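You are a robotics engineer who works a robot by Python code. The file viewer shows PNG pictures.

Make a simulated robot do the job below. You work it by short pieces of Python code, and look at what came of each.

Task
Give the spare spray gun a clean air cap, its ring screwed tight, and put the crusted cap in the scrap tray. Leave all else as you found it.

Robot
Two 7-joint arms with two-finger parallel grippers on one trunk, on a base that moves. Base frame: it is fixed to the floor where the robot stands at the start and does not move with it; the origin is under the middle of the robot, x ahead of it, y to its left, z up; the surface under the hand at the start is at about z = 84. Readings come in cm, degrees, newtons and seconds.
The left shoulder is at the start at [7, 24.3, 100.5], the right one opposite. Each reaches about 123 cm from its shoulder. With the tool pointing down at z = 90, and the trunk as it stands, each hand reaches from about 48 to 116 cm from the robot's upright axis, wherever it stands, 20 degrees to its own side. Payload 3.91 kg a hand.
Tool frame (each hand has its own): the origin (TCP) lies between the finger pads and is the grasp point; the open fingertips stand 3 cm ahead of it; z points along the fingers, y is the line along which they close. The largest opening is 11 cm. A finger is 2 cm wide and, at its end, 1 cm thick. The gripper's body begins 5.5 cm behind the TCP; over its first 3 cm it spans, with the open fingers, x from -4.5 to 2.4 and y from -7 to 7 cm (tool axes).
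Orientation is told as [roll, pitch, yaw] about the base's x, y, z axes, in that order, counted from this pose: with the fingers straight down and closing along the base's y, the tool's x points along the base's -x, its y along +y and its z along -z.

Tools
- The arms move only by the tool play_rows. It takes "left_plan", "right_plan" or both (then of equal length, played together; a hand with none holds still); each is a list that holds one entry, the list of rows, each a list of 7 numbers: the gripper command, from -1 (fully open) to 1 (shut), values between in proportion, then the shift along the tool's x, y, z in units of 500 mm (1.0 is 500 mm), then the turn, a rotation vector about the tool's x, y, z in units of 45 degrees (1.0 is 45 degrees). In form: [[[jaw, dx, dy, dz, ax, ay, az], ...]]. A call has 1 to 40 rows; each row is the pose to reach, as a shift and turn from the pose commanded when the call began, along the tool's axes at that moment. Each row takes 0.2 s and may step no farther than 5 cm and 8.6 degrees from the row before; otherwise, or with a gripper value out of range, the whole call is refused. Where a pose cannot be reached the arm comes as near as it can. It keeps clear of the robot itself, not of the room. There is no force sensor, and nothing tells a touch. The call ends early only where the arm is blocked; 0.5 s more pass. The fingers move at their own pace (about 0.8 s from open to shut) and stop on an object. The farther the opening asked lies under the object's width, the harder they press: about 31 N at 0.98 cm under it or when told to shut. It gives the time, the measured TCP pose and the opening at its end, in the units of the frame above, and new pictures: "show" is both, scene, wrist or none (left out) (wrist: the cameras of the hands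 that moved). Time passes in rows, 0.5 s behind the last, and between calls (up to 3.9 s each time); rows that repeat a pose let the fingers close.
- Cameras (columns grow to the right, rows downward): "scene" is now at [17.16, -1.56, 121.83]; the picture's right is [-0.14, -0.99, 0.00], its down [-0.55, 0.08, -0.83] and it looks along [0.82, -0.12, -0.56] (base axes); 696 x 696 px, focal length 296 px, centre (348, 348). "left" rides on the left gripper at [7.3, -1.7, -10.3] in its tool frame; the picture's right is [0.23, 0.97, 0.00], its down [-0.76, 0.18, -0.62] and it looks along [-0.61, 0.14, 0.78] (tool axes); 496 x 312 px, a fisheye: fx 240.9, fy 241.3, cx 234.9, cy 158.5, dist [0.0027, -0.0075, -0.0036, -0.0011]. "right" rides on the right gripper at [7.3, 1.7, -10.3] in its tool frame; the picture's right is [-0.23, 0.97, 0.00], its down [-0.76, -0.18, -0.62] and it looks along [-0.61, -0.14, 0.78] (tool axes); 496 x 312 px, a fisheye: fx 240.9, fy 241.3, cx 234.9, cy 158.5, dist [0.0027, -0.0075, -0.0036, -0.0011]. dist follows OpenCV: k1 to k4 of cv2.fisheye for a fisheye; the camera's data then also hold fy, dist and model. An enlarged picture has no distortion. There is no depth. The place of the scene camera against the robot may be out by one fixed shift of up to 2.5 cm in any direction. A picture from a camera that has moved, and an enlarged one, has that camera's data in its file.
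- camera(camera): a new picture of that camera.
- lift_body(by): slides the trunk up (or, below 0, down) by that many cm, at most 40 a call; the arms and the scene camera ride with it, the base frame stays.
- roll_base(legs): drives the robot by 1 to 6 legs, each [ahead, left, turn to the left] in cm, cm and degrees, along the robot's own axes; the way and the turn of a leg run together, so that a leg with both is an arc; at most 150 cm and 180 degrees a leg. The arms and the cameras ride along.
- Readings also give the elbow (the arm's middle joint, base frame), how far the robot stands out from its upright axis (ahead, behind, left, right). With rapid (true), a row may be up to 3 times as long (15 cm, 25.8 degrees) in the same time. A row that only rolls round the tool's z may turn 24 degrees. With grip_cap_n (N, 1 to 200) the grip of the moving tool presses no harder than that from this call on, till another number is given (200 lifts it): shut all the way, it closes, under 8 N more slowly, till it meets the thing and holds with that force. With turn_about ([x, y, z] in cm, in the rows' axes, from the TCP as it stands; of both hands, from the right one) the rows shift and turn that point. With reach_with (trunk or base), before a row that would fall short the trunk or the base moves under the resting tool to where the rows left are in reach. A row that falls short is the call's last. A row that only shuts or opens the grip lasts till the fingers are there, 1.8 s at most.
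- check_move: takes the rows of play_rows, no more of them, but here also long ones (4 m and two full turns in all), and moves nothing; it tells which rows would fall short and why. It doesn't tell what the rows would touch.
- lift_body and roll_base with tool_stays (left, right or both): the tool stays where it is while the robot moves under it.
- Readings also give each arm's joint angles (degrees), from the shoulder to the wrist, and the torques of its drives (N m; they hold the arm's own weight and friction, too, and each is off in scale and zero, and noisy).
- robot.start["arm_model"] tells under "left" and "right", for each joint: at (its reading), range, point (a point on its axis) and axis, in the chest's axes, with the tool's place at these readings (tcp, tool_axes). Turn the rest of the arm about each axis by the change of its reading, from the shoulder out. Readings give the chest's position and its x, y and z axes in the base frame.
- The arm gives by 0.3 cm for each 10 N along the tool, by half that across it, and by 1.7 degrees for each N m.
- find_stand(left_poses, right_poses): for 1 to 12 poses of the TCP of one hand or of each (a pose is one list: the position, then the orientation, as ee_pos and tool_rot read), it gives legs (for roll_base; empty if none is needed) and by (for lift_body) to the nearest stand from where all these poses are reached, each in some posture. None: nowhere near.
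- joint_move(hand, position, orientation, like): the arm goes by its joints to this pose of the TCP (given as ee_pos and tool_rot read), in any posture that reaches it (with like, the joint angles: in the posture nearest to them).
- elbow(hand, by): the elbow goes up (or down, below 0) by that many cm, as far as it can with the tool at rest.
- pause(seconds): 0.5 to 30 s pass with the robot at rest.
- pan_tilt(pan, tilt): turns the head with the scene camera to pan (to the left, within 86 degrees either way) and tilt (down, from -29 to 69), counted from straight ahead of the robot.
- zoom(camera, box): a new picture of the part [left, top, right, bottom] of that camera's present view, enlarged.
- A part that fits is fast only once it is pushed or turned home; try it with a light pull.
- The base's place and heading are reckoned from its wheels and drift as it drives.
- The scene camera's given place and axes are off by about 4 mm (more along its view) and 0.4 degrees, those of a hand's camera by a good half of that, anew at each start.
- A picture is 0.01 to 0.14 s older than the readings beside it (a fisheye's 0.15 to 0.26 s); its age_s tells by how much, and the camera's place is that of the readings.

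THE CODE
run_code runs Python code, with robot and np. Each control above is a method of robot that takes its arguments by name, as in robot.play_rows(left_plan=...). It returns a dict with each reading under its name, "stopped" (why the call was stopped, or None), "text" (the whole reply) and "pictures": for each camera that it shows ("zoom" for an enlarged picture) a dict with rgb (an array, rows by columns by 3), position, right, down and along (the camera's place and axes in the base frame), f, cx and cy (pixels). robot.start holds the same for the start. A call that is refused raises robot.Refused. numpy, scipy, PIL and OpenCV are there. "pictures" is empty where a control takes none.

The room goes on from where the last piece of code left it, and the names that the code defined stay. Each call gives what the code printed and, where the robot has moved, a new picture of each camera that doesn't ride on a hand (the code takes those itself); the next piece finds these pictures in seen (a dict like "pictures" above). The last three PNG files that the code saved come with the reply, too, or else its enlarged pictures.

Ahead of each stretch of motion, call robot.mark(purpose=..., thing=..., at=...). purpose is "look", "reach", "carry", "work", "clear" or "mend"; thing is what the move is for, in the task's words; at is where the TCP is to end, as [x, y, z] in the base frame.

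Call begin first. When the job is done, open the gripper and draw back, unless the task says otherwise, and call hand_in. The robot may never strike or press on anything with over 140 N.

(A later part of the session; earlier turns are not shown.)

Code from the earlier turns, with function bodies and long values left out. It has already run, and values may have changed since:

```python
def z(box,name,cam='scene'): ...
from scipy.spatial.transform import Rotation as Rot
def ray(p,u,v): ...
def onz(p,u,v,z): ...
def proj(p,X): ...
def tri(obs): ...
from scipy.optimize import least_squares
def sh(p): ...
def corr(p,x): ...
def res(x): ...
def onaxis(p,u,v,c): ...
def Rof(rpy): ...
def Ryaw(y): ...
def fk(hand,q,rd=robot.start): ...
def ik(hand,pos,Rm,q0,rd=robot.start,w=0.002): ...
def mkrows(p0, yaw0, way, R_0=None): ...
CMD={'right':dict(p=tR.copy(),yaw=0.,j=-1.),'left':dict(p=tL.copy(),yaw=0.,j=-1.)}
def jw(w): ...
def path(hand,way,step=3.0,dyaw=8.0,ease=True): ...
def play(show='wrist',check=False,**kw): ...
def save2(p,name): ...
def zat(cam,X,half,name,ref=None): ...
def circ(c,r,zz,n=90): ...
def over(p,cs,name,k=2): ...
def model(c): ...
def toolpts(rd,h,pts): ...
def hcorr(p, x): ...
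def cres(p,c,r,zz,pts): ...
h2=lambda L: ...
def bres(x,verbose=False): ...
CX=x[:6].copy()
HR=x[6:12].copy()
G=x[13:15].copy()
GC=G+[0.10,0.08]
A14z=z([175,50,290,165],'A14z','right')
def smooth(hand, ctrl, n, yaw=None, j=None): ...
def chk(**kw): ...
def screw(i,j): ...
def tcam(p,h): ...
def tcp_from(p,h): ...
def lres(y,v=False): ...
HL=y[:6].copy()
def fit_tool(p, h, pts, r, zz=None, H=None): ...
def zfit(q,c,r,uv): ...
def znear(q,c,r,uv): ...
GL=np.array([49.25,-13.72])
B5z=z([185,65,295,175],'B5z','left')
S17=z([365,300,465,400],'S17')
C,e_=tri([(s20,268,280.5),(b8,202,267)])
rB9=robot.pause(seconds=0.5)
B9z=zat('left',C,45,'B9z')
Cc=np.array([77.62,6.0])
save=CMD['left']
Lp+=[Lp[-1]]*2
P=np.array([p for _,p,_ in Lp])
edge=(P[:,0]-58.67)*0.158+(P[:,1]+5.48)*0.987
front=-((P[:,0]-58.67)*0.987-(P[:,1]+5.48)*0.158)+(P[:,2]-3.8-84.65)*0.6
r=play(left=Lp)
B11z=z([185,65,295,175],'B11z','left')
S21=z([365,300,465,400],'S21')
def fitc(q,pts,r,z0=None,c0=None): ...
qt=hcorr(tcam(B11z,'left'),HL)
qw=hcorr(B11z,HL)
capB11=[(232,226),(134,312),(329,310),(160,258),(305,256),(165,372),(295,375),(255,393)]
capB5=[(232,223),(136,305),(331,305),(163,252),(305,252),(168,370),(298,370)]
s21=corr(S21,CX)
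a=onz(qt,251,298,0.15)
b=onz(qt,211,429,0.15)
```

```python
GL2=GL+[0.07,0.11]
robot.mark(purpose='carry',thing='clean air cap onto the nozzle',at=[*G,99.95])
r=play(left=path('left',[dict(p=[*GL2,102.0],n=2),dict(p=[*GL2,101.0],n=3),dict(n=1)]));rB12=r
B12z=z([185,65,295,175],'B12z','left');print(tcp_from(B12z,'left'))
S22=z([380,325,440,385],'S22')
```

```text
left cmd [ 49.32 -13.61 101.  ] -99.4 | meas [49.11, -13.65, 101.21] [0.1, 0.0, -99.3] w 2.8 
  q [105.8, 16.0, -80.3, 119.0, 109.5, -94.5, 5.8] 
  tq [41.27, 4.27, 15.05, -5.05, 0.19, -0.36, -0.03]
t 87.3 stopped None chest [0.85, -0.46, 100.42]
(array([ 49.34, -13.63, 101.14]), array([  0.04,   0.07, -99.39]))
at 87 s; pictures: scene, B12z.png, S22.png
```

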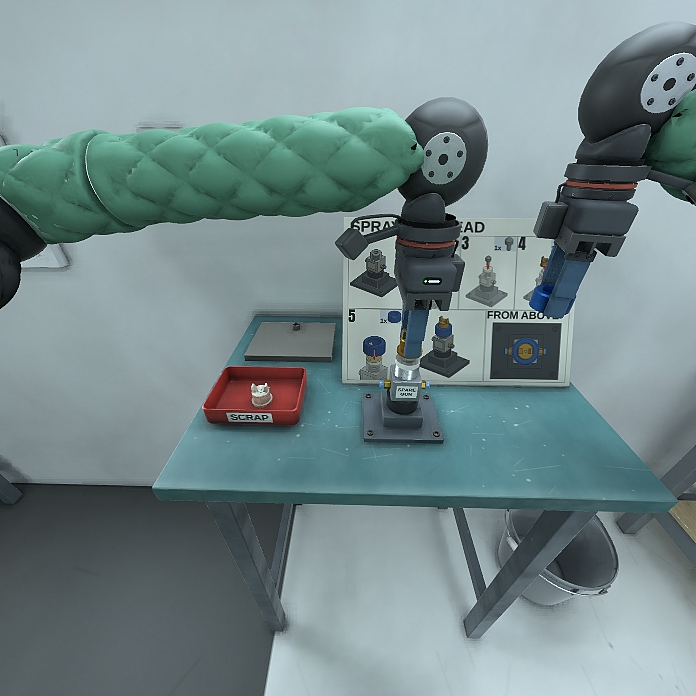

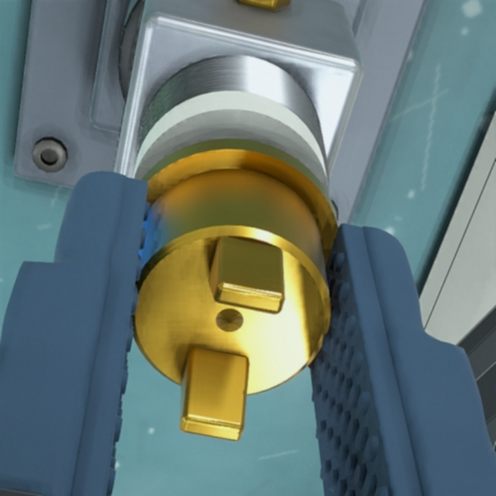

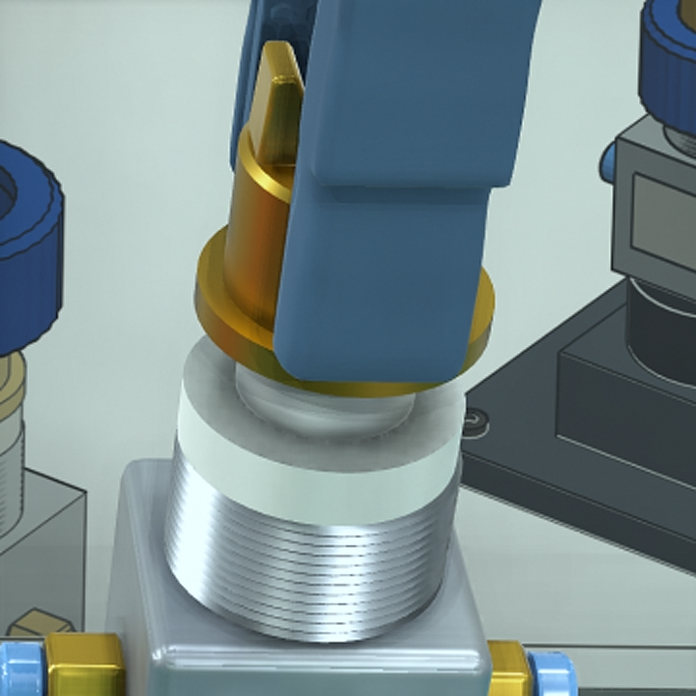

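```python
s22=corr(S22,CX)
def lat(q,uvl,uvr,zc):
    # lateral offset (to the left, square to the view) from the silhouette's two sides
    out=[]
    for uv in (uvl,uvr):
        o,d=ray(q,*uv);n=np.array([-d[1],d[0]])/np.hypot(*d[:2]);out.append((o[:2]-G)@n)
    return round((out[0]+out[1])/2,3),round((out[0]-out[1])/2,3)
print('flange',lat(s22,(195,290),(495,315),0),'washer',lat(s22,(179,410),(462,440),0),'thread',lat(s22,(167,520),(450,545),0),'nozzle',lat(s22,(236,380),(414,398),0))
print('S21 flange',lat(s21,(235,262),(420,272),0),'washer',lat(s21,(209,420),(382,436),0),'nozzle',lat(s21,(247,385),(357,393),0))
s17=corr(S17,CX);print('S17 flange',lat(s17,(241,195),(432,205),0),'washer',lat(s17,(209,418),(382,434),0),'nozzle',lat(s17,(247,382),(357,391),0))
print('flange bottom z',znear(s22,G,1.78,(335,397)),'washer top',znear(s22,G,1.72,(315,472)))
```

```text
flange (np.float64(-0.07), np.float64(1.752)) washer (np.float64(0.004), np.float64(1.702)) thread (np.float64(-0.04), np.float64(1.735)) nozzle (np.float64(0.003), np.float64(1.062))
S21 flange (np.float64(-0.129), np.float64(1.74)) washer (np.float64(0.028), np.float64(1.73)) nozzle (np.float64(0.002), np.float64(1.083))
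S17 flange (np.float64(-0.122), np.float64(1.759)) washer (np.float64(0.023), np.float64(1.73)) nozzle (np.float64(-0.002), np.float64(1.084))
flange bottom z 97.42 washer top 96.27
at 87 s; pictures: none, as the robot has not moved
```

```python
GL3=GL2+[0.01,0.05]
robot.mark(purpose='carry',thing='clean air cap onto the nozzle',at=[*G,99.95])
r=play(left=path('left',[dict(p=[*GL3,100.7],n=1),dict(p=[*GL3,99.7],n=4),dict(n=1)]));rB13=r
B13z=z([185,65,295,175],'B13z','left');print(tcp_from(B13z,'left'))
S23=z([380,325,440,385],'S23')
```

```text
left cmd [ 49.33 -13.56  99.7 ] -99.4 | meas [49.33, -13.65, 100.02] [0.1, -0.1, -99.3] w 2.8 
  q [105.0, 16.1, -80.9, 119.6, 108.5, -94.0, 6.0] 
  tq [40.53, 3.94, 14.55, -4.68, 0.32, -0.33, 0.02]
t 88.9 stopped None chest [0.84, -0.46, 100.42]
(array([ 49.35, -13.57,  99.91]), array([  0.05,   0.  , -99.34]))
at 89 s; pictures: scene, B13z.png, S23.png
```

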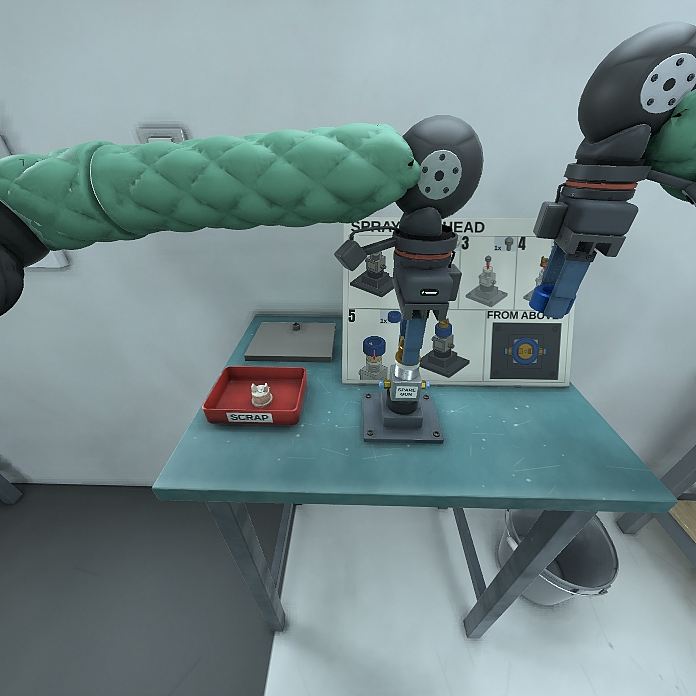

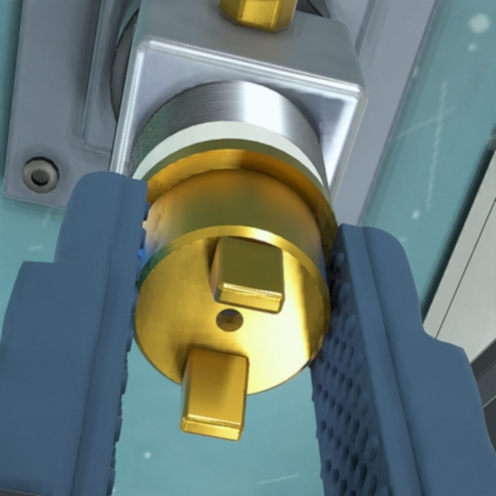

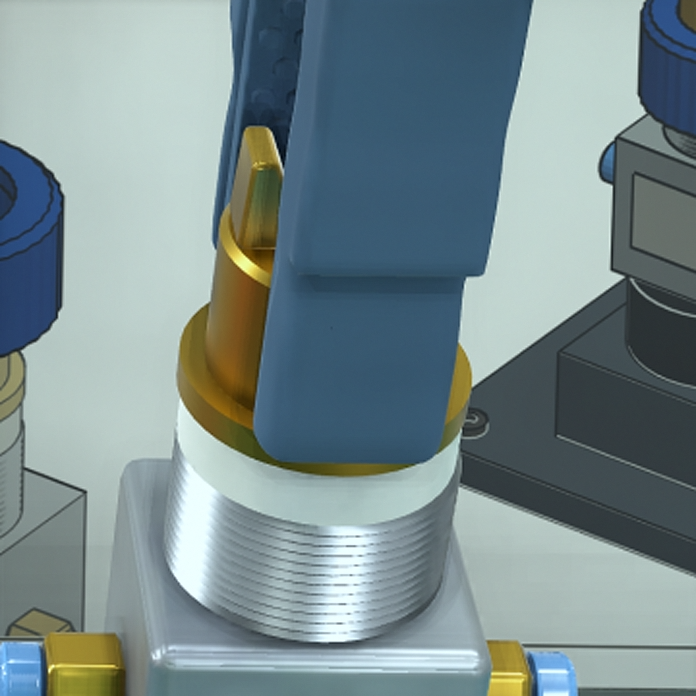

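```python
robot.mark(purpose='clear',thing='clean air cap',at=[55,15,106])
r=play(show='none',left=path('left',[dict(p=[*GL3,99.8],j=jw(5.0),n=1),dict(n=1),dict(p=[*GL3,101.5],n=1),dict(p=[*GL3,104.3],n=1)]))
print(r['right_ee_pos'],r['right_tool_rot'])
Lp=smooth('left',[[49.5,-11,107],[55,15,106]],12)
# right: start from the pose it reached, levelling its half degree of tilt on the way
CMD['right']=dict(p=np.array([48.88,-32.2,106.02]),yaw=62.6,j=1.0)
Rp=[(1.0,CMD['right']['p'].copy(),62.6)]*3+smooth('right',[[49.2,-20,106],[*GC,106],[*GC,104.0]],12,yaw=74)
Rp+=[Rp[-1]]*2;Lp+=[Lp[-1]]*(len(Rp)-len(Lp))
Rs=Rof([0.15,0.45,62.6]);rows=[]
for i,(j,p,yw) in enumerate(Rp):
    f=min(1,max(0,(i-2)/8));Rt=Rof([0.15*(1-f),0.45*(1-f),yw])
    rows.append([1.0,*map(float,Rs.T@(p-CMD['right']['p'])/50),*map(float,np.degrees(Rot.from_matrix(Rs.T@Rt).as_rotvec())/45)])
lrows=mkrows(CMD['left']['p'],CMD['left']['yaw'],Lp)
t=robot.check_move(left_plan=[lrows],right_plan=[rows])['text'];print(t)
print(min(np.linalg.norm(a[1][:2]-b[1][:2]) for a,b in zip(Lp,Rp)))
if t.startswith('every row'):
    robot.mark(purpose='carry',thing='ring back onto the spare spray gun',at=[*G,104.1])
    r=robot.play_rows(left_plan=[lrows],right_plan=[rows]);rC1=r;print(r['text'])
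    CMD['left']=dict(p=Lp[-1][1],yaw=Lp[-1][2],j=Lp[-1][0]);CMD['right']=dict(p=Rp[-1][1],yaw=74.,j=1.)
    C1z=z([175,50,290,165],'C1z','right');print(tcp_from(C1z,'right'))
    S24=z([365,300,465,400],'S24')
```

```text
left cmd [ 49.33 -13.56 104.3 ] -99.4 | meas [49.39, -13.47, 104.27] [0.1, 0.0, -99.4] w 5.01 
  q [107.3, 16.1, -78.7, 117.7, 111.8, -95.9, 5.0] 
  tq [39.62, 4.82, 14.71, -5.92, 0.23, -0.34, 0.06]
t 90.4 stopped None chest [0.76, -0.43, 100.77]
[48.94, -32.21, 106.43] [0.1, 0.5, 62.6]
every row is in reach
19.864155077473185
time_s: 94.7
left_ee_pos: [54.92, 14.92, 106.26]
left_tool_rot: [0.1, 0.0, -99.4]
left_width: 5.01
left_joint angles: [107.5, 48.3, -77.7, 126.1, 114.4, -102.8, -17.6]
left_joint torques: [33.65, -2.08, 12.68, -5.86, 0.14, -0.29, -0.06]
left_elbow: [43.51, 62.1, 113.31]
right_ee_pos: [49.23, -13.74, 104.19]
right_tool_rot: [0.1, -0.6, 74.0]
right_width: 4.66
right_joint angles: [95.4, 45.9, -63.6, 133.2, -66.1, 108.1, -161.9]
right_joint torques: [27.38, -2.56, 9.28, -7.47, 0.05, 0.57, 0.27]
right_elbow: [46.44, -60.84, 105.91]
left joints allow a turn about the tool's z of: [150.0, -200.0]
right joints allow a turn about the tool's z of: [360.0, -10.0]
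trunk travel left (down, up): [-45.0, 49.0]
robot x, y, heading: [-0.16, -0.02, 0.0]
stands out: [60.8, 27.0, 70.8, 70.0]
chest position: [0.83, 0.02, 100.68]
chest axes: [[1.0, 0.0, -0.0085], [0.0, 1.0, 0.0001], [0.0085, -0.0001, 1.0]]
head pan, tilt: [-8.1, 33.4]
(array([ 49.2 , -13.72, 104.22]), array([ 0.07, -0.55, 74.09]))
at 95 s; pictures: scene, C1z.png, S24.png
```

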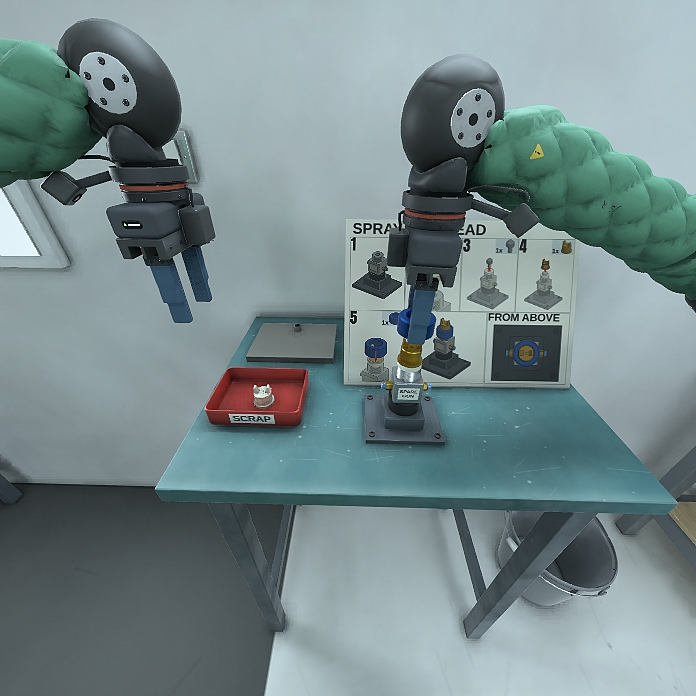

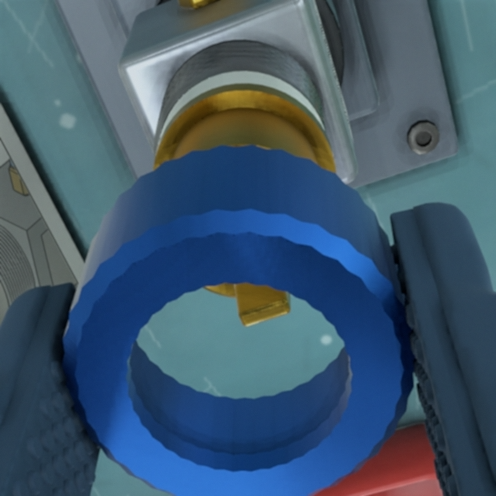

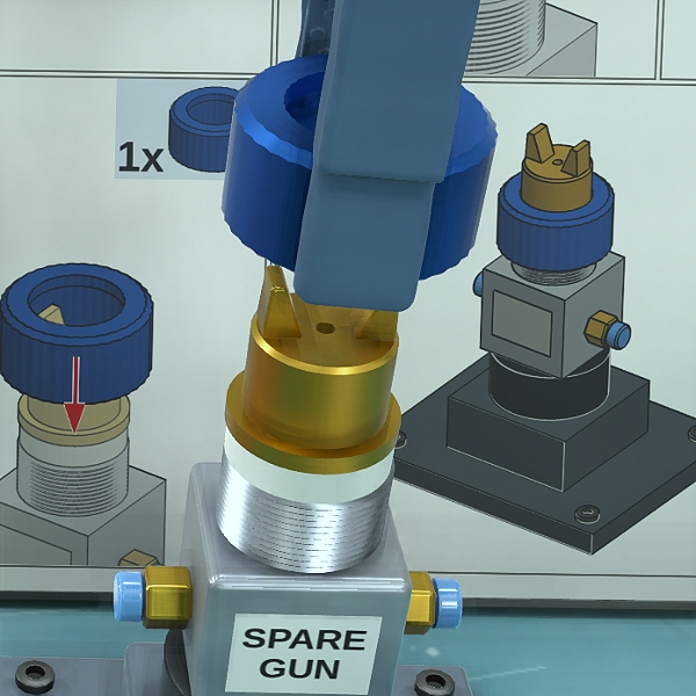

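```python
s24=corr(S24,CX)
print('ring',lat(s24,(228,160),(490,170),0),'cap barrel',lat(s24,(246,370),(394,385),0),'flange',lat(s24,(225,412),(401,425),0),'thread',lat(s24,(218,500),(390,515),0))
qt=hcorr(tcam(C1z,'right'),HR);qw=hcorr(C1z,HR)
ringpts=[(240,209),(63,360),(413,360),(130,238),(355,250),(95,440),(385,435)]
print('ring in tool',fitc(qt,ringpts,2.41,z0=0.92,c0=[0,0,1.]),fitc(qt,ringpts,2.41,c0=[0,0,1.]))
print('ring in world',fitc(qw,ringpts,2.41,z0=104.22-0.92))
fl=[(240,96),(156,160),(332,160),(190,108),(295,110)]
print('flange in world',fitc(qw,fl,1.76,z0=96.62))
print('thread base in world',fitc(qw,[(240,41),(168,80),(315,85),(195,52),(285,52)],1.735,z0=93.71))
qa=hcorr(A14z,HR)
print('earlier thread base',fitc(qa,[(255,44),(185,78),(325,90),(215,52),(295,56)],1.735,z0=93.71),'ring',fitc(qa,ringpts,2.41,z0=104.63-0.92))
over(qw,[(G,1.76,96.62,'red'),(G,1.735,93.71,'red'),(G,2.41,104.22-.92,'lime'),(G,2.41,104.22-3.12,'lime')],'o1')
```

```text
ring (np.float64(-0.072), np.float64(2.374)) cap barrel (np.float64(0.007), np.float64(1.455)) flange (np.float64(0.026), np.float64(1.747)) thread (np.float64(-0.072), np.float64(1.762))
ring in tool (array([ 0.12, -0.01]), array([-0.01, -0.04, -0.01, -0.01, -0.03, -0.05, -0.06])) (array([ 0.04, -0.03,  1.09]), array([-0.  , -0.  ,  0.02,  0.01, -0.01, -0.  , -0.01]))
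ring in world (array([ 49.17, -13.84]), array([-0.01, -0.04, -0.02, -0.01, -0.03, -0.05, -0.05]))
flange in world (array([ 49.23, -13.67]), array([-0.03, -0.02,  0.  ,  0.04, -0.  ]))
thread base in world (array([ 49.21, -13.88]), array([-0.04,  0.03,  0.03,  0.01,  0.01]))
earlier thread base (array([ 49.35, -13.48]), array([-0.02,  0.02,  0.02, -0.  , -0.  ])) ring (array([ 49.2 , -13.46]), array([-0.02, -0.03, -0.01, -0.01, -0.03, -0.05, -0.06]))
at 95 s; pictures: o1.png
```

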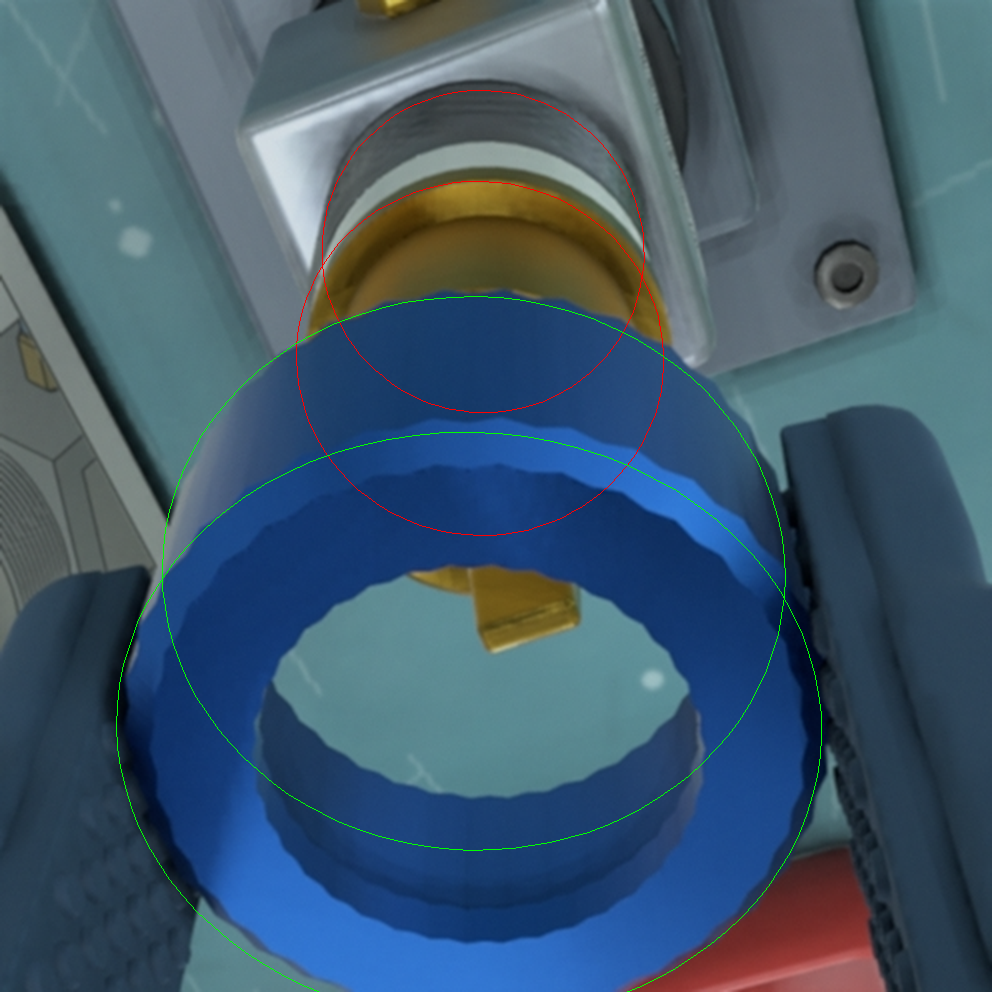

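```python
GC2=GC+[0.07,0.04]
Rs=Rof([-0.0,-0.5,74]);pts=path('right',[dict(p=[*GC2,102.5],n=2),dict(p=[*GC2,100.2],n=3),dict(p=[*GC2,99.25],n=3),dict(n=1)])
rows=[]
for i,(j,p,yw) in enumerate(pts):
    f=min(1,(i+1)/2);Rt=Rof([0,-0.5*(1-f),yw])
    rows.append([1.0,*map(float,Rs.T@(p-CMD['right']['p'])/50),*map(float,np.degrees(Rot.from_matrix(Rs.T@Rt).as_rotvec())/45)])
t=robot.check_move(right_plan=[rows])['text'];assert t.startswith('every row'),t
robot.mark(purpose='carry',thing='ring back onto the spare spray gun',at=[*G,98.25])
r=robot.play_rows(right_plan=[rows]);rC2=r
CMD['right']=dict(p=pts[-1][1],yaw=74.,j=1.)
print(r['right_ee_pos'],r['right_tool_rot'],r['right_joint angles'],r['right_joint torques'],r['stopped'])
C2z=z([175,70,290,185],'C2z','right');print(tcp_from(C2z,'right'))
S25=z([365,300,465,400],'S25')
```

```text
[49.36, -13.65, 99.72] [-0.1, 0.0, 74.0] [92.7, 46.7, -66.2, 135.2, -70.4, 106.5, -162.4] [23.6, -3.2, 5.57, -4.09, 0.01, 0.31, 0.36] None
(array([ 49.24, -13.67,  99.7 ]), array([-0.03,  0.11, 74.15]))
at 97 s; pictures: scene, C2z.png, S25.png
```

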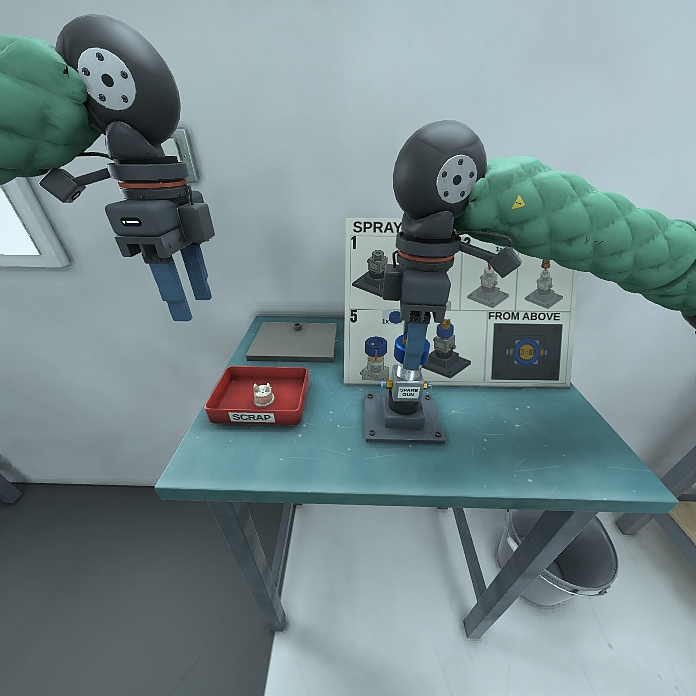

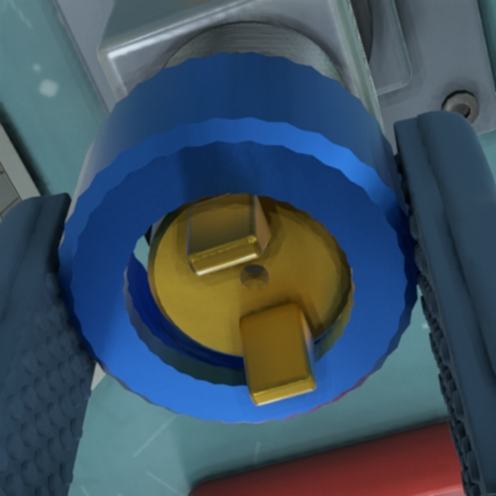

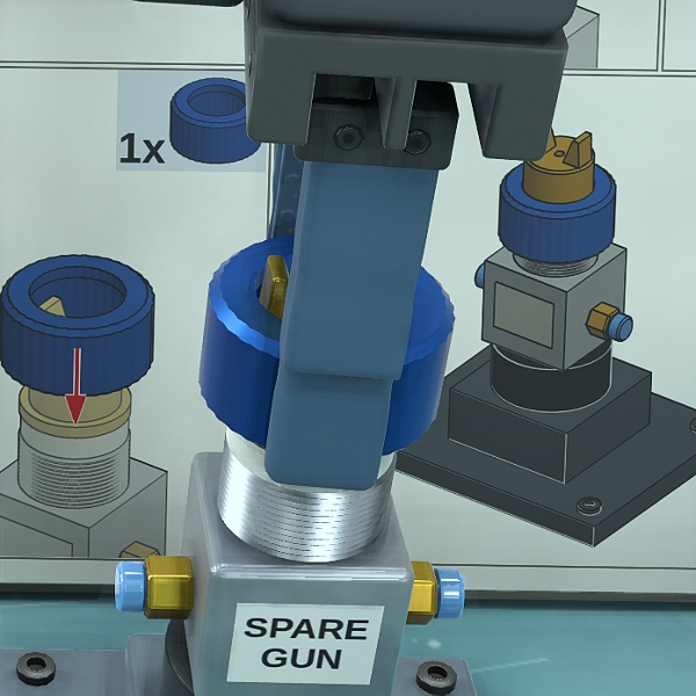

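```python
C2y=z([200,100,270,170],'C2y','right')
S26=z([380,320,440,380],'S26')
qt=hcorr(tcam(C2z,'right'),HR)
print('hole in tool',onz(qt,255,276,99.7-98.46))
print('ring',fitc(qt,[(238,117),(58,270),(418,272),(130,150),(350,155),(240,422),(120,385),(365,380)],2.41,c0=[0,0,1.]))
over(qt,[((0,0),1.47,1.3,'lime'),((0,0),2.41,1.0,'red'),((0,0),1.735,99.7-93.71,'yellow')],'o1')
```

```text
hole in tool [0.04 0.22 1.24]
ring (array([ 0.05, -0.01,  1.01]), array([ 0.03,  0.  ,  0.  , -0.02, -0.02, -0.01,  0.01,  0.01]))
at 97 s; pictures: C2y.png, S26.png, o1.png
```

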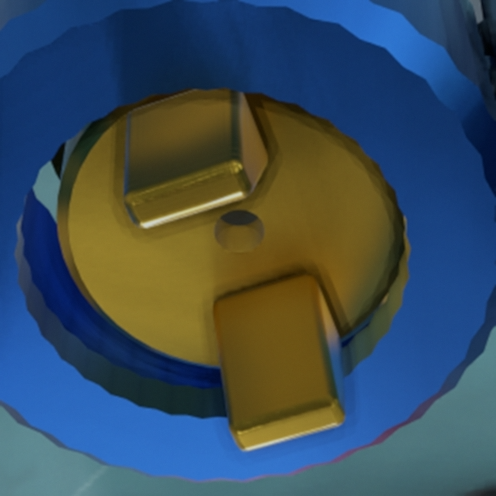

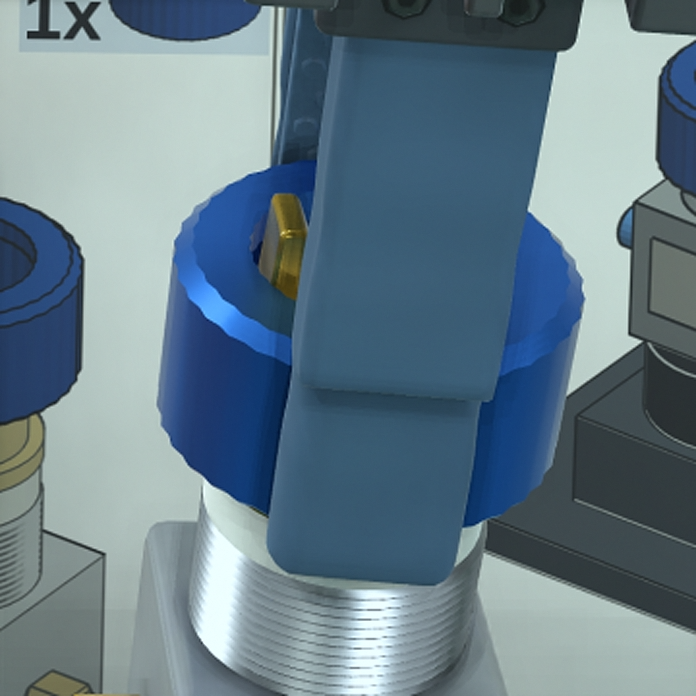

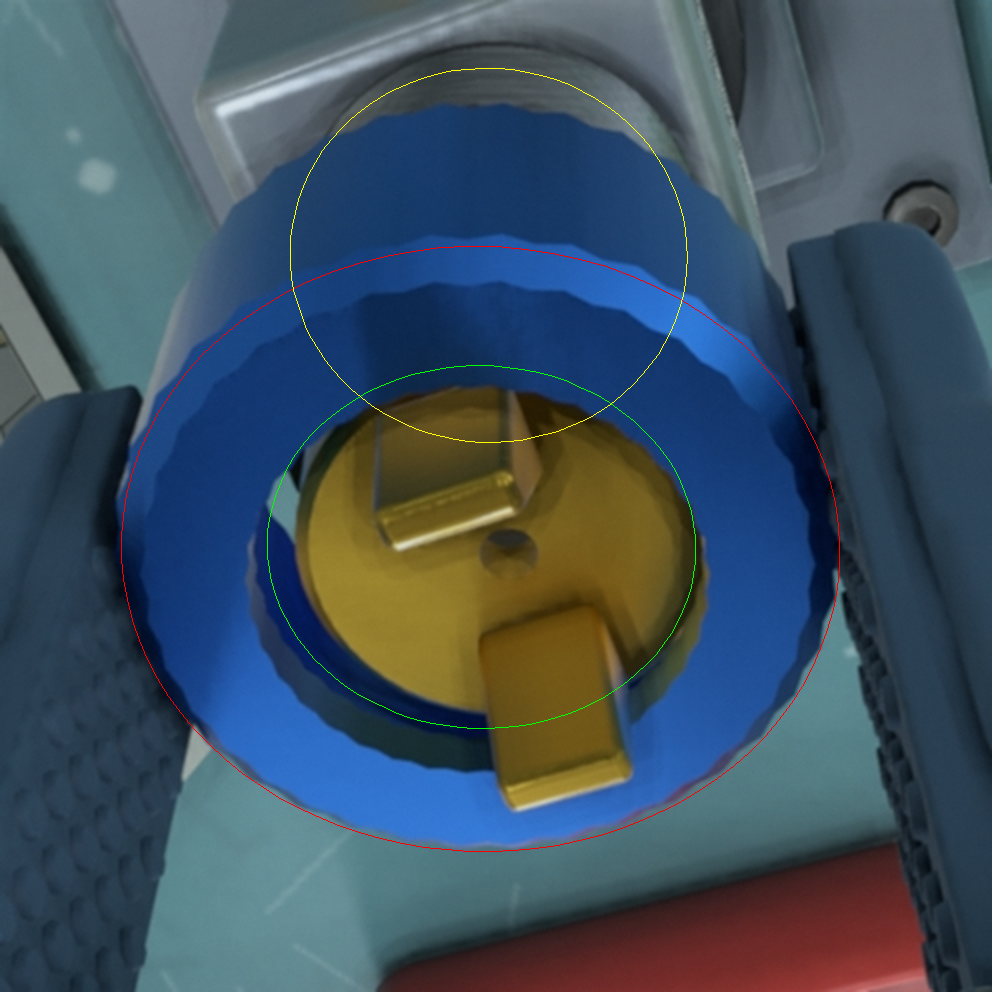

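```python
s26=corr(S26,CX)
print('ring',lat(s26,(163,370),(568,400),0),'thread',lat(s26,(192,590),(478,615),0))
GC3=GC2+np.array([-0.961,0.276])*0.19
robot.mark(purpose='mend',thing='ring (centre it on the cap)',at=[*G,99.2])
r=play(right=path('right',[dict(p=[*GC2,99.65],n=1),dict(p=[*GC3,99.7],n=1),dict(n=1),dict(p=[*GC3,99.1],n=3),dict(n=1)]))
C3z=z([175,70,290,185],'C3z','right');print(tcp_from(C3z,'right'))
S27=z([380,320,440,380],'S27')
```

```text
ring (np.float64(-0.02), np.float64(2.373)) thread (np.float64(-0.08), np.float64(1.757))
right cmd [ 49.25 -13.6   99.1 ] 74.0 | meas [49.11, -13.64, 99.49] [-0.2, 0.1, 74.0] w 4.66 
  q [92.5, 46.7, -66.2, 135.7, -70.6, 106.5, -161.9] 
  tq [27.16, -1.86, 9.46, -6.28, 0.0, 0.49, 0.32]
t 98.1 stopped None chest [0.87, 0.05, 100.29]
(array([ 49.05, -13.7 ,  99.27]), array([-0.22,  0.18, 73.97]))
at 98 s; pictures: scene, C3z.png, S27.png
```

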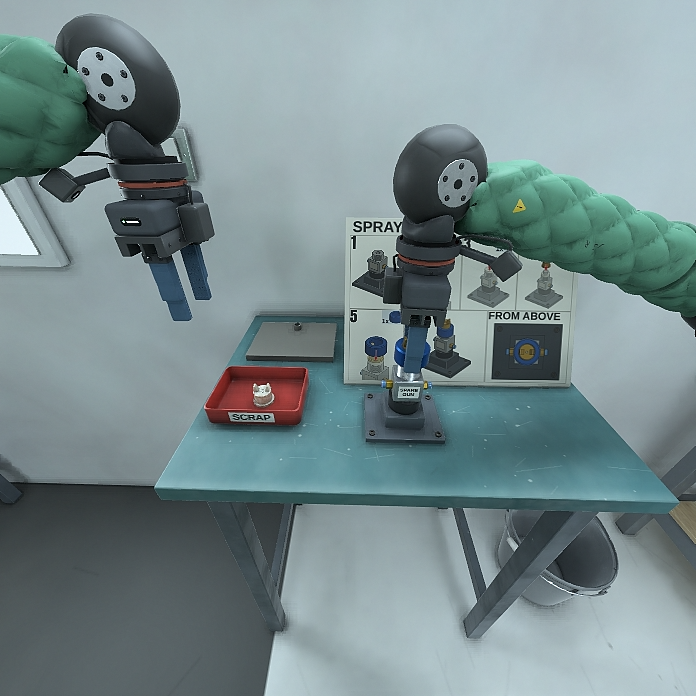

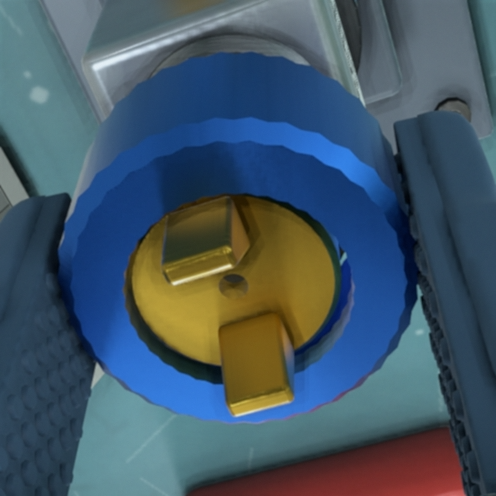

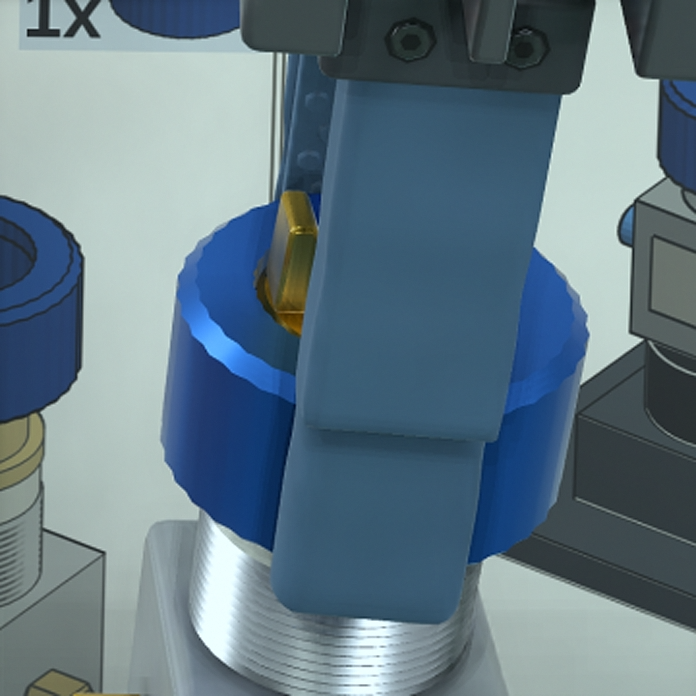

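```python
GC4=GC3+np.array([0.961,-0.276])*0.07
robot.mark(purpose='carry',thing='ring onto the thread',at=[*G,98.25])
r=play(right=path('right',[dict(p=[*GC4,98.85],n=1),dict(p=[*GC4,97.88],n=4),dict(n=1)]))
C4z=z([175,70,290,185],'C4z','right');print(tcp_from(C4z,'right'))
S28=z([365,300,465,400],'S28')
```

```text
right cmd [ 49.31 -13.62  97.88] 74.0 | meas [49.28, -13.66, 98.3] [-0.2, 0.1, 74.0] w 4.66 
  q [91.4, 46.8, -66.6, 136.0, -72.0, 106.2, -162.1] 
  tq [24.47, -2.9, 6.75, -2.73, 0.67, 0.39, 0.29]
t 99.5 stopped None chest [0.91, 0.05, 100.38]
(array([ 49.3 , -13.69,  98.18]), array([-0.23,  0.25, 73.99]))
at 100 s; pictures: scene, C4z.png, S28.png
```

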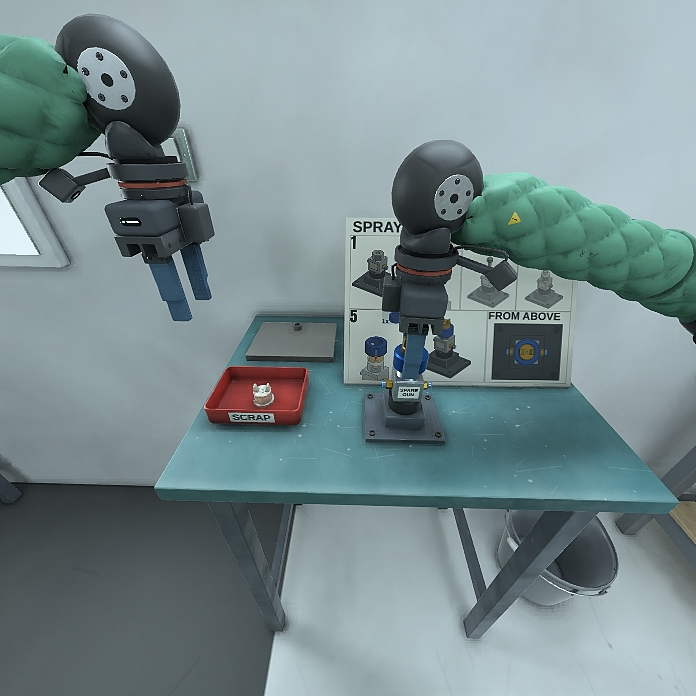

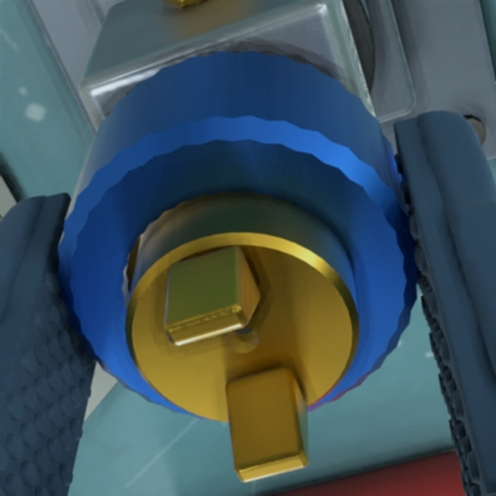

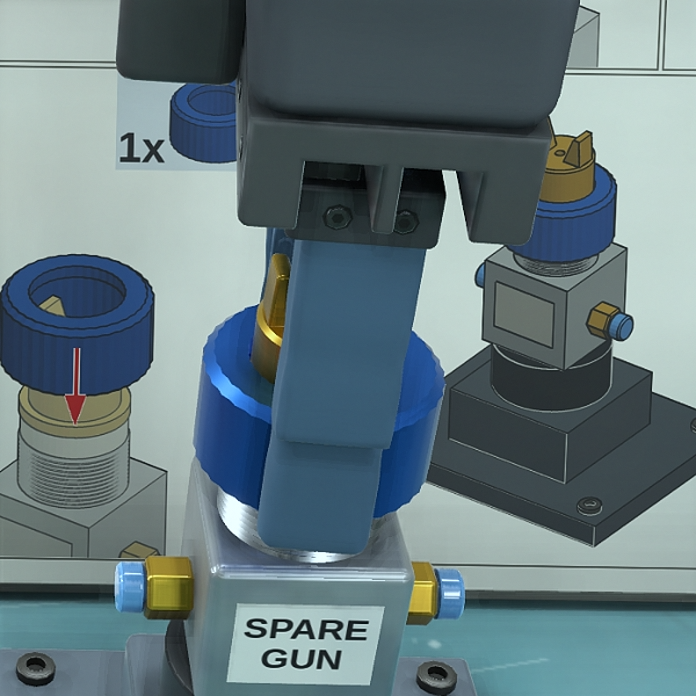

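```python
robot.mark(purpose='work',thing='ring of the spare spray gun (screw on)',at=[*G,98.1])
r=play(right=path('right',[dict(yaw=66,n=2),dict(p=[*GC4,97.85],yaw=-10,dyaw=8.5)]))
C5z=z([175,70,290,185],'C5z','right');print(tcp_from(C5z,'right'))
S29=z([365,300,465,400],'S29')
```

```text
right cmd [ 49.31 -13.62  97.85] -10.0 | meas [49.34, -13.85, 98.26] [-0.2, -0.1, -9.9] w 4.66 
  q [102.1, 49.1, -78.4, 135.9, -70.0, 98.7, -81.1] 
  tq [24.86, -5.72, 8.39, -4.63, 0.79, -0.63, 0.11]
t 102.1 stopped None chest [0.87, 0.0, 100.34]
(array([ 49.32, -13.73,  98.25]), array([-0.23, -0.08, -9.83]))
at 102 s; pictures: scene, C5z.png, S29.png
```

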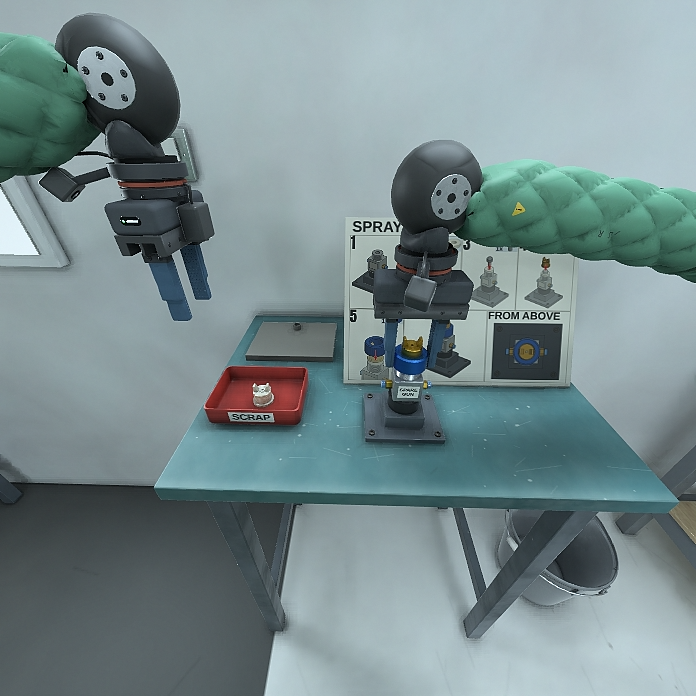

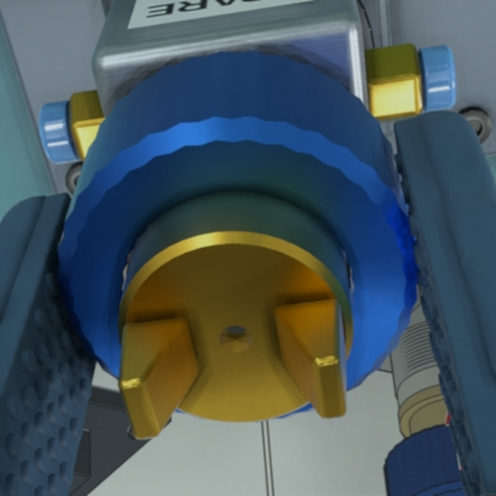

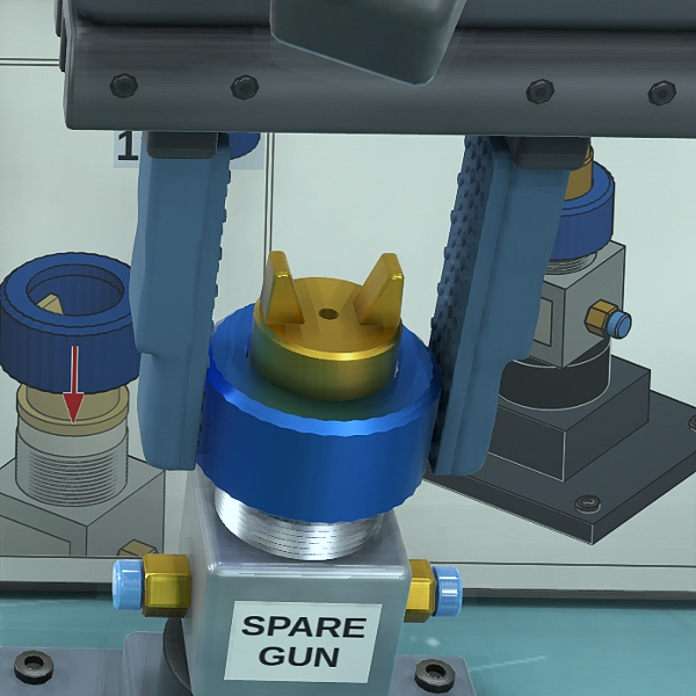

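```python
pts=path('right',[dict(p=[*GC4,97.78],yaw=-255,dyaw=8.5)])
chk(right=pts)
r=play(right=pts)
C6z=z([175,70,290,185],'C6z','right');print(tcp_from(C6z,'right'))
S30=z([365,300,465,400],'S30')
```

```text
right cmd [ 49.31 -13.62  97.78] -255.0 | meas [49.28, -13.71, 98.21] [0.0, 0.1, 105.3] w 4.66 
  q [124.8, 48.9, -103.4, 136.0, -65.2, 83.6, 157.6] 
  tq [23.08, -8.71, 7.65, -7.76, -0.15, 0.51, 0.31]
t 108.2 stopped None chest [0.79, 0.02, 100.46]
(array([ 49.33, -13.69,  98.08]), array([  0.03,   0.1 , 105.3 ]))
at 108 s; pictures: scene, C6z.png, S30.png
```

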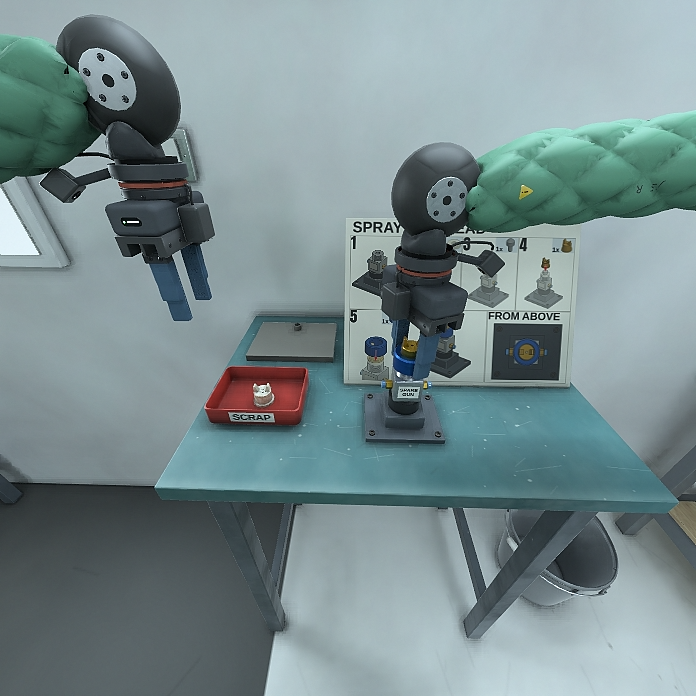

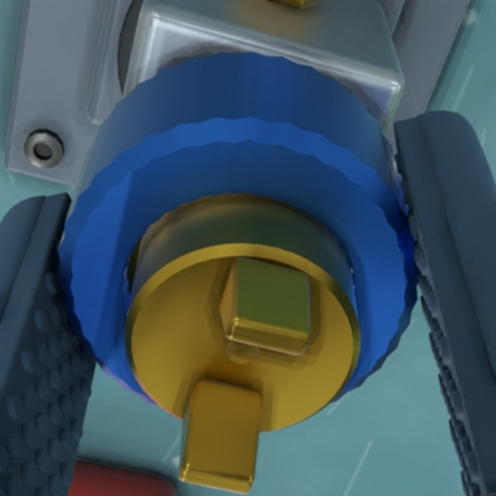

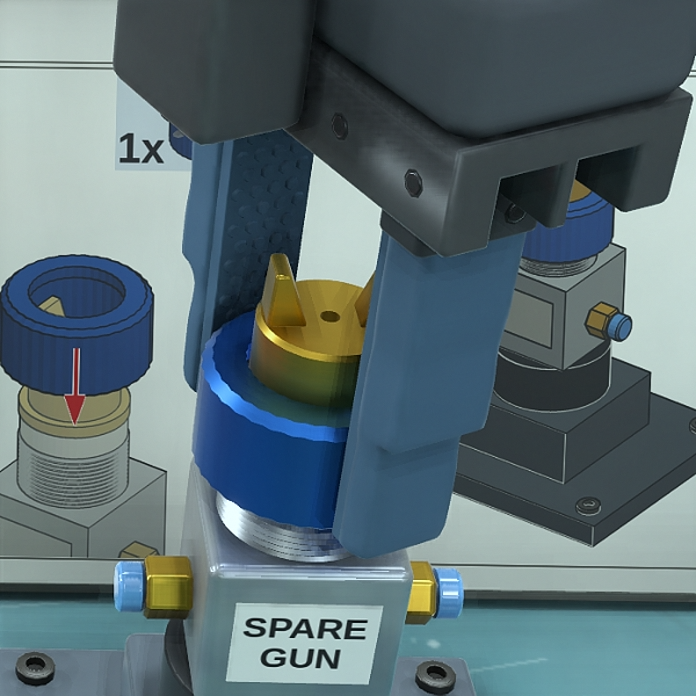

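```python
robot.mark(purpose='work',thing='ring of the spare spray gun (screw on, second stroke)',at=[*G,97.95])
r=play(show='none',right=path('right',[dict(p=[*GC4,97.85],j=jw(6.3),n=1),dict(n=1),dict(yaw=74,dyaw=22),dict(n=1),dict(j=1,n=1),dict(n=1)]))
pts=path('right',[dict(p=[*GC4,97.72],yaw=66,n=1),dict(yaw=-247,dyaw=12),dict(yaw=-255,n=1)])
chk(right=pts)
r=play(right=pts)
C7z=z([175,70,290,185],'C7z','right');print(tcp_from(C7z,'right'))
S31=z([365,300,465,400],'S31')
```

```text
right cmd [ 49.31 -13.62  97.85] 74.0 | meas [49.37, -13.81, 98.06] [-0.2, 0.1, 74.1] w 4.66 
  q [94.4, 47.7, -70.1, 136.0, -71.4, 103.8, -163.1] 
  tq [26.85, -2.21, 9.58, -5.74, -0.05, 0.51, 0.26]
t 113.4 stopped None chest [0.76, 0.04, 100.3]
right cmd [ 49.31 -13.62  97.72] -255.0 | meas [49.28, -13.72, 97.92] [-0.1, 0.0, 104.8] w 4.66 
  q [124.2, 49.0, -103.0, 136.1, -65.5, 83.8, 158.3] 
  tq [25.34, -8.36, 10.6, -11.11, -1.12, 0.51, 0.33]
t 119.6 stopped None chest [0.72, 0.04, 100.34]
(array([ 49.22, -13.69,  97.91]), array([ -0.02,   0.04, 104.89]))
at 120 s; pictures: scene, C7z.png, S31.png
```

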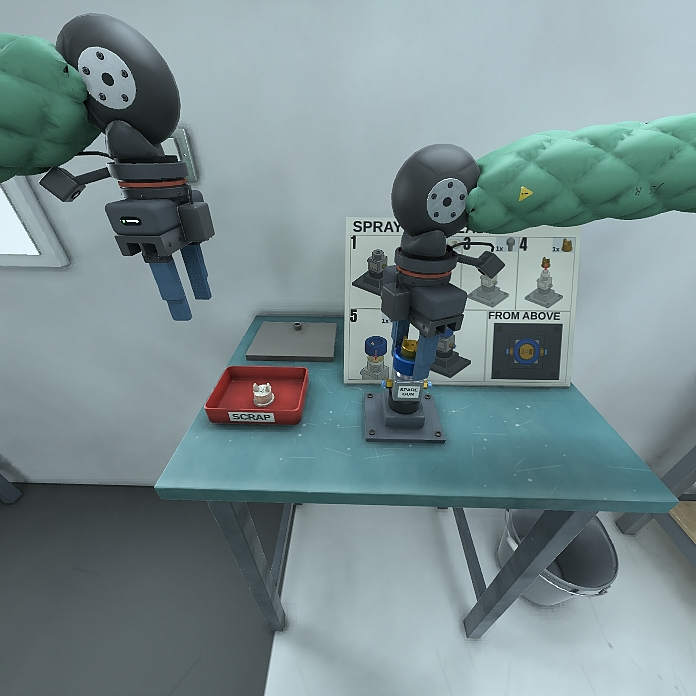

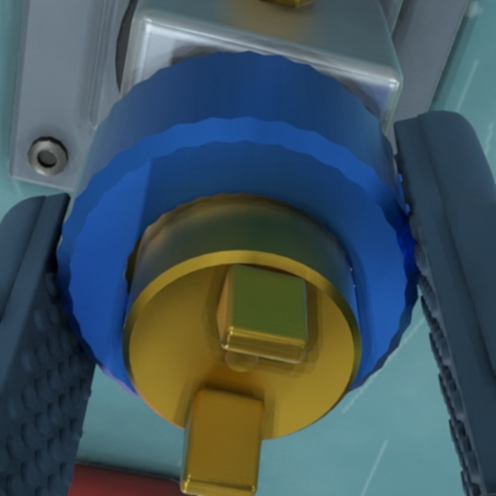

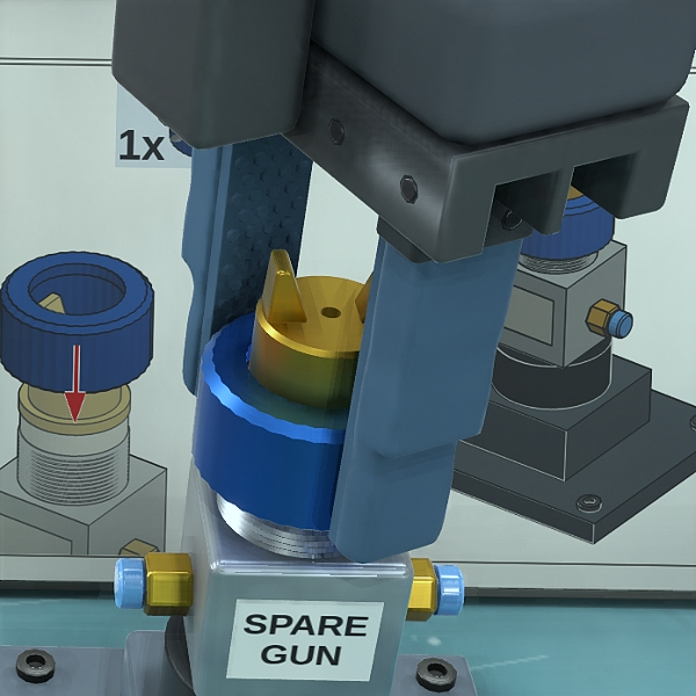

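```python
robot.mark(purpose='work',thing='ring of the spare spray gun (screw on, third stroke)',at=[*G,97.85])
r=play(show='none',right=path('right',[dict(j=jw(6.3),n=1),dict(n=1),dict(yaw=74,dyaw=22),dict(n=1),dict(j=1,n=1),dict(n=1)]))
C8a=z([175,70,290,185],'C8a','right')
pts=path('right',[dict(p=[*GC4,97.6],yaw=66,n=1),dict(yaw=-162,dyaw=12),dict(yaw=-178,n=2)])
chk(right=pts)
r=play(right=pts)
C8z=z([175,70,290,185],'C8z','right');print(tcp_from(C8z,'right'))
S32=z([365,300,465,400],'S32')
```

```text
right cmd [ 49.31 -13.62  97.72] 74.0 | meas [49.3, -13.58, 98.09] [-0.2, 0.0, 74.3] w 4.66 
  q [94.1, 47.7, -69.9, 136.2, -71.7, 103.8, -163.2] 
  tq [27.19, -3.21, 8.9, -3.69, 0.83, 0.35, 0.29]
t 124.8 stopped None chest [0.96, 0.09, 100.37]
right cmd [ 49.31 -13.62  97.6 ] -178.0 | meas [49.24, -13.71, 97.94] [0.0, -0.1, -177.7] w 4.66 
  q [116.6, 49.8, -94.7, 136.0, -67.1, 88.8, 83.0] 
  tq [23.93, -7.95, 8.4, -9.04, -1.1, -0.22, 0.43]
t 129.7 stopped None chest [0.76, -0.08, 100.35]
(array([ 49.27, -13.83,  97.84]), array([   0.11,   -0.1 , -177.61]))
at 130 s; pictures: scene, C8a.png, C8z.png, S32.png
```

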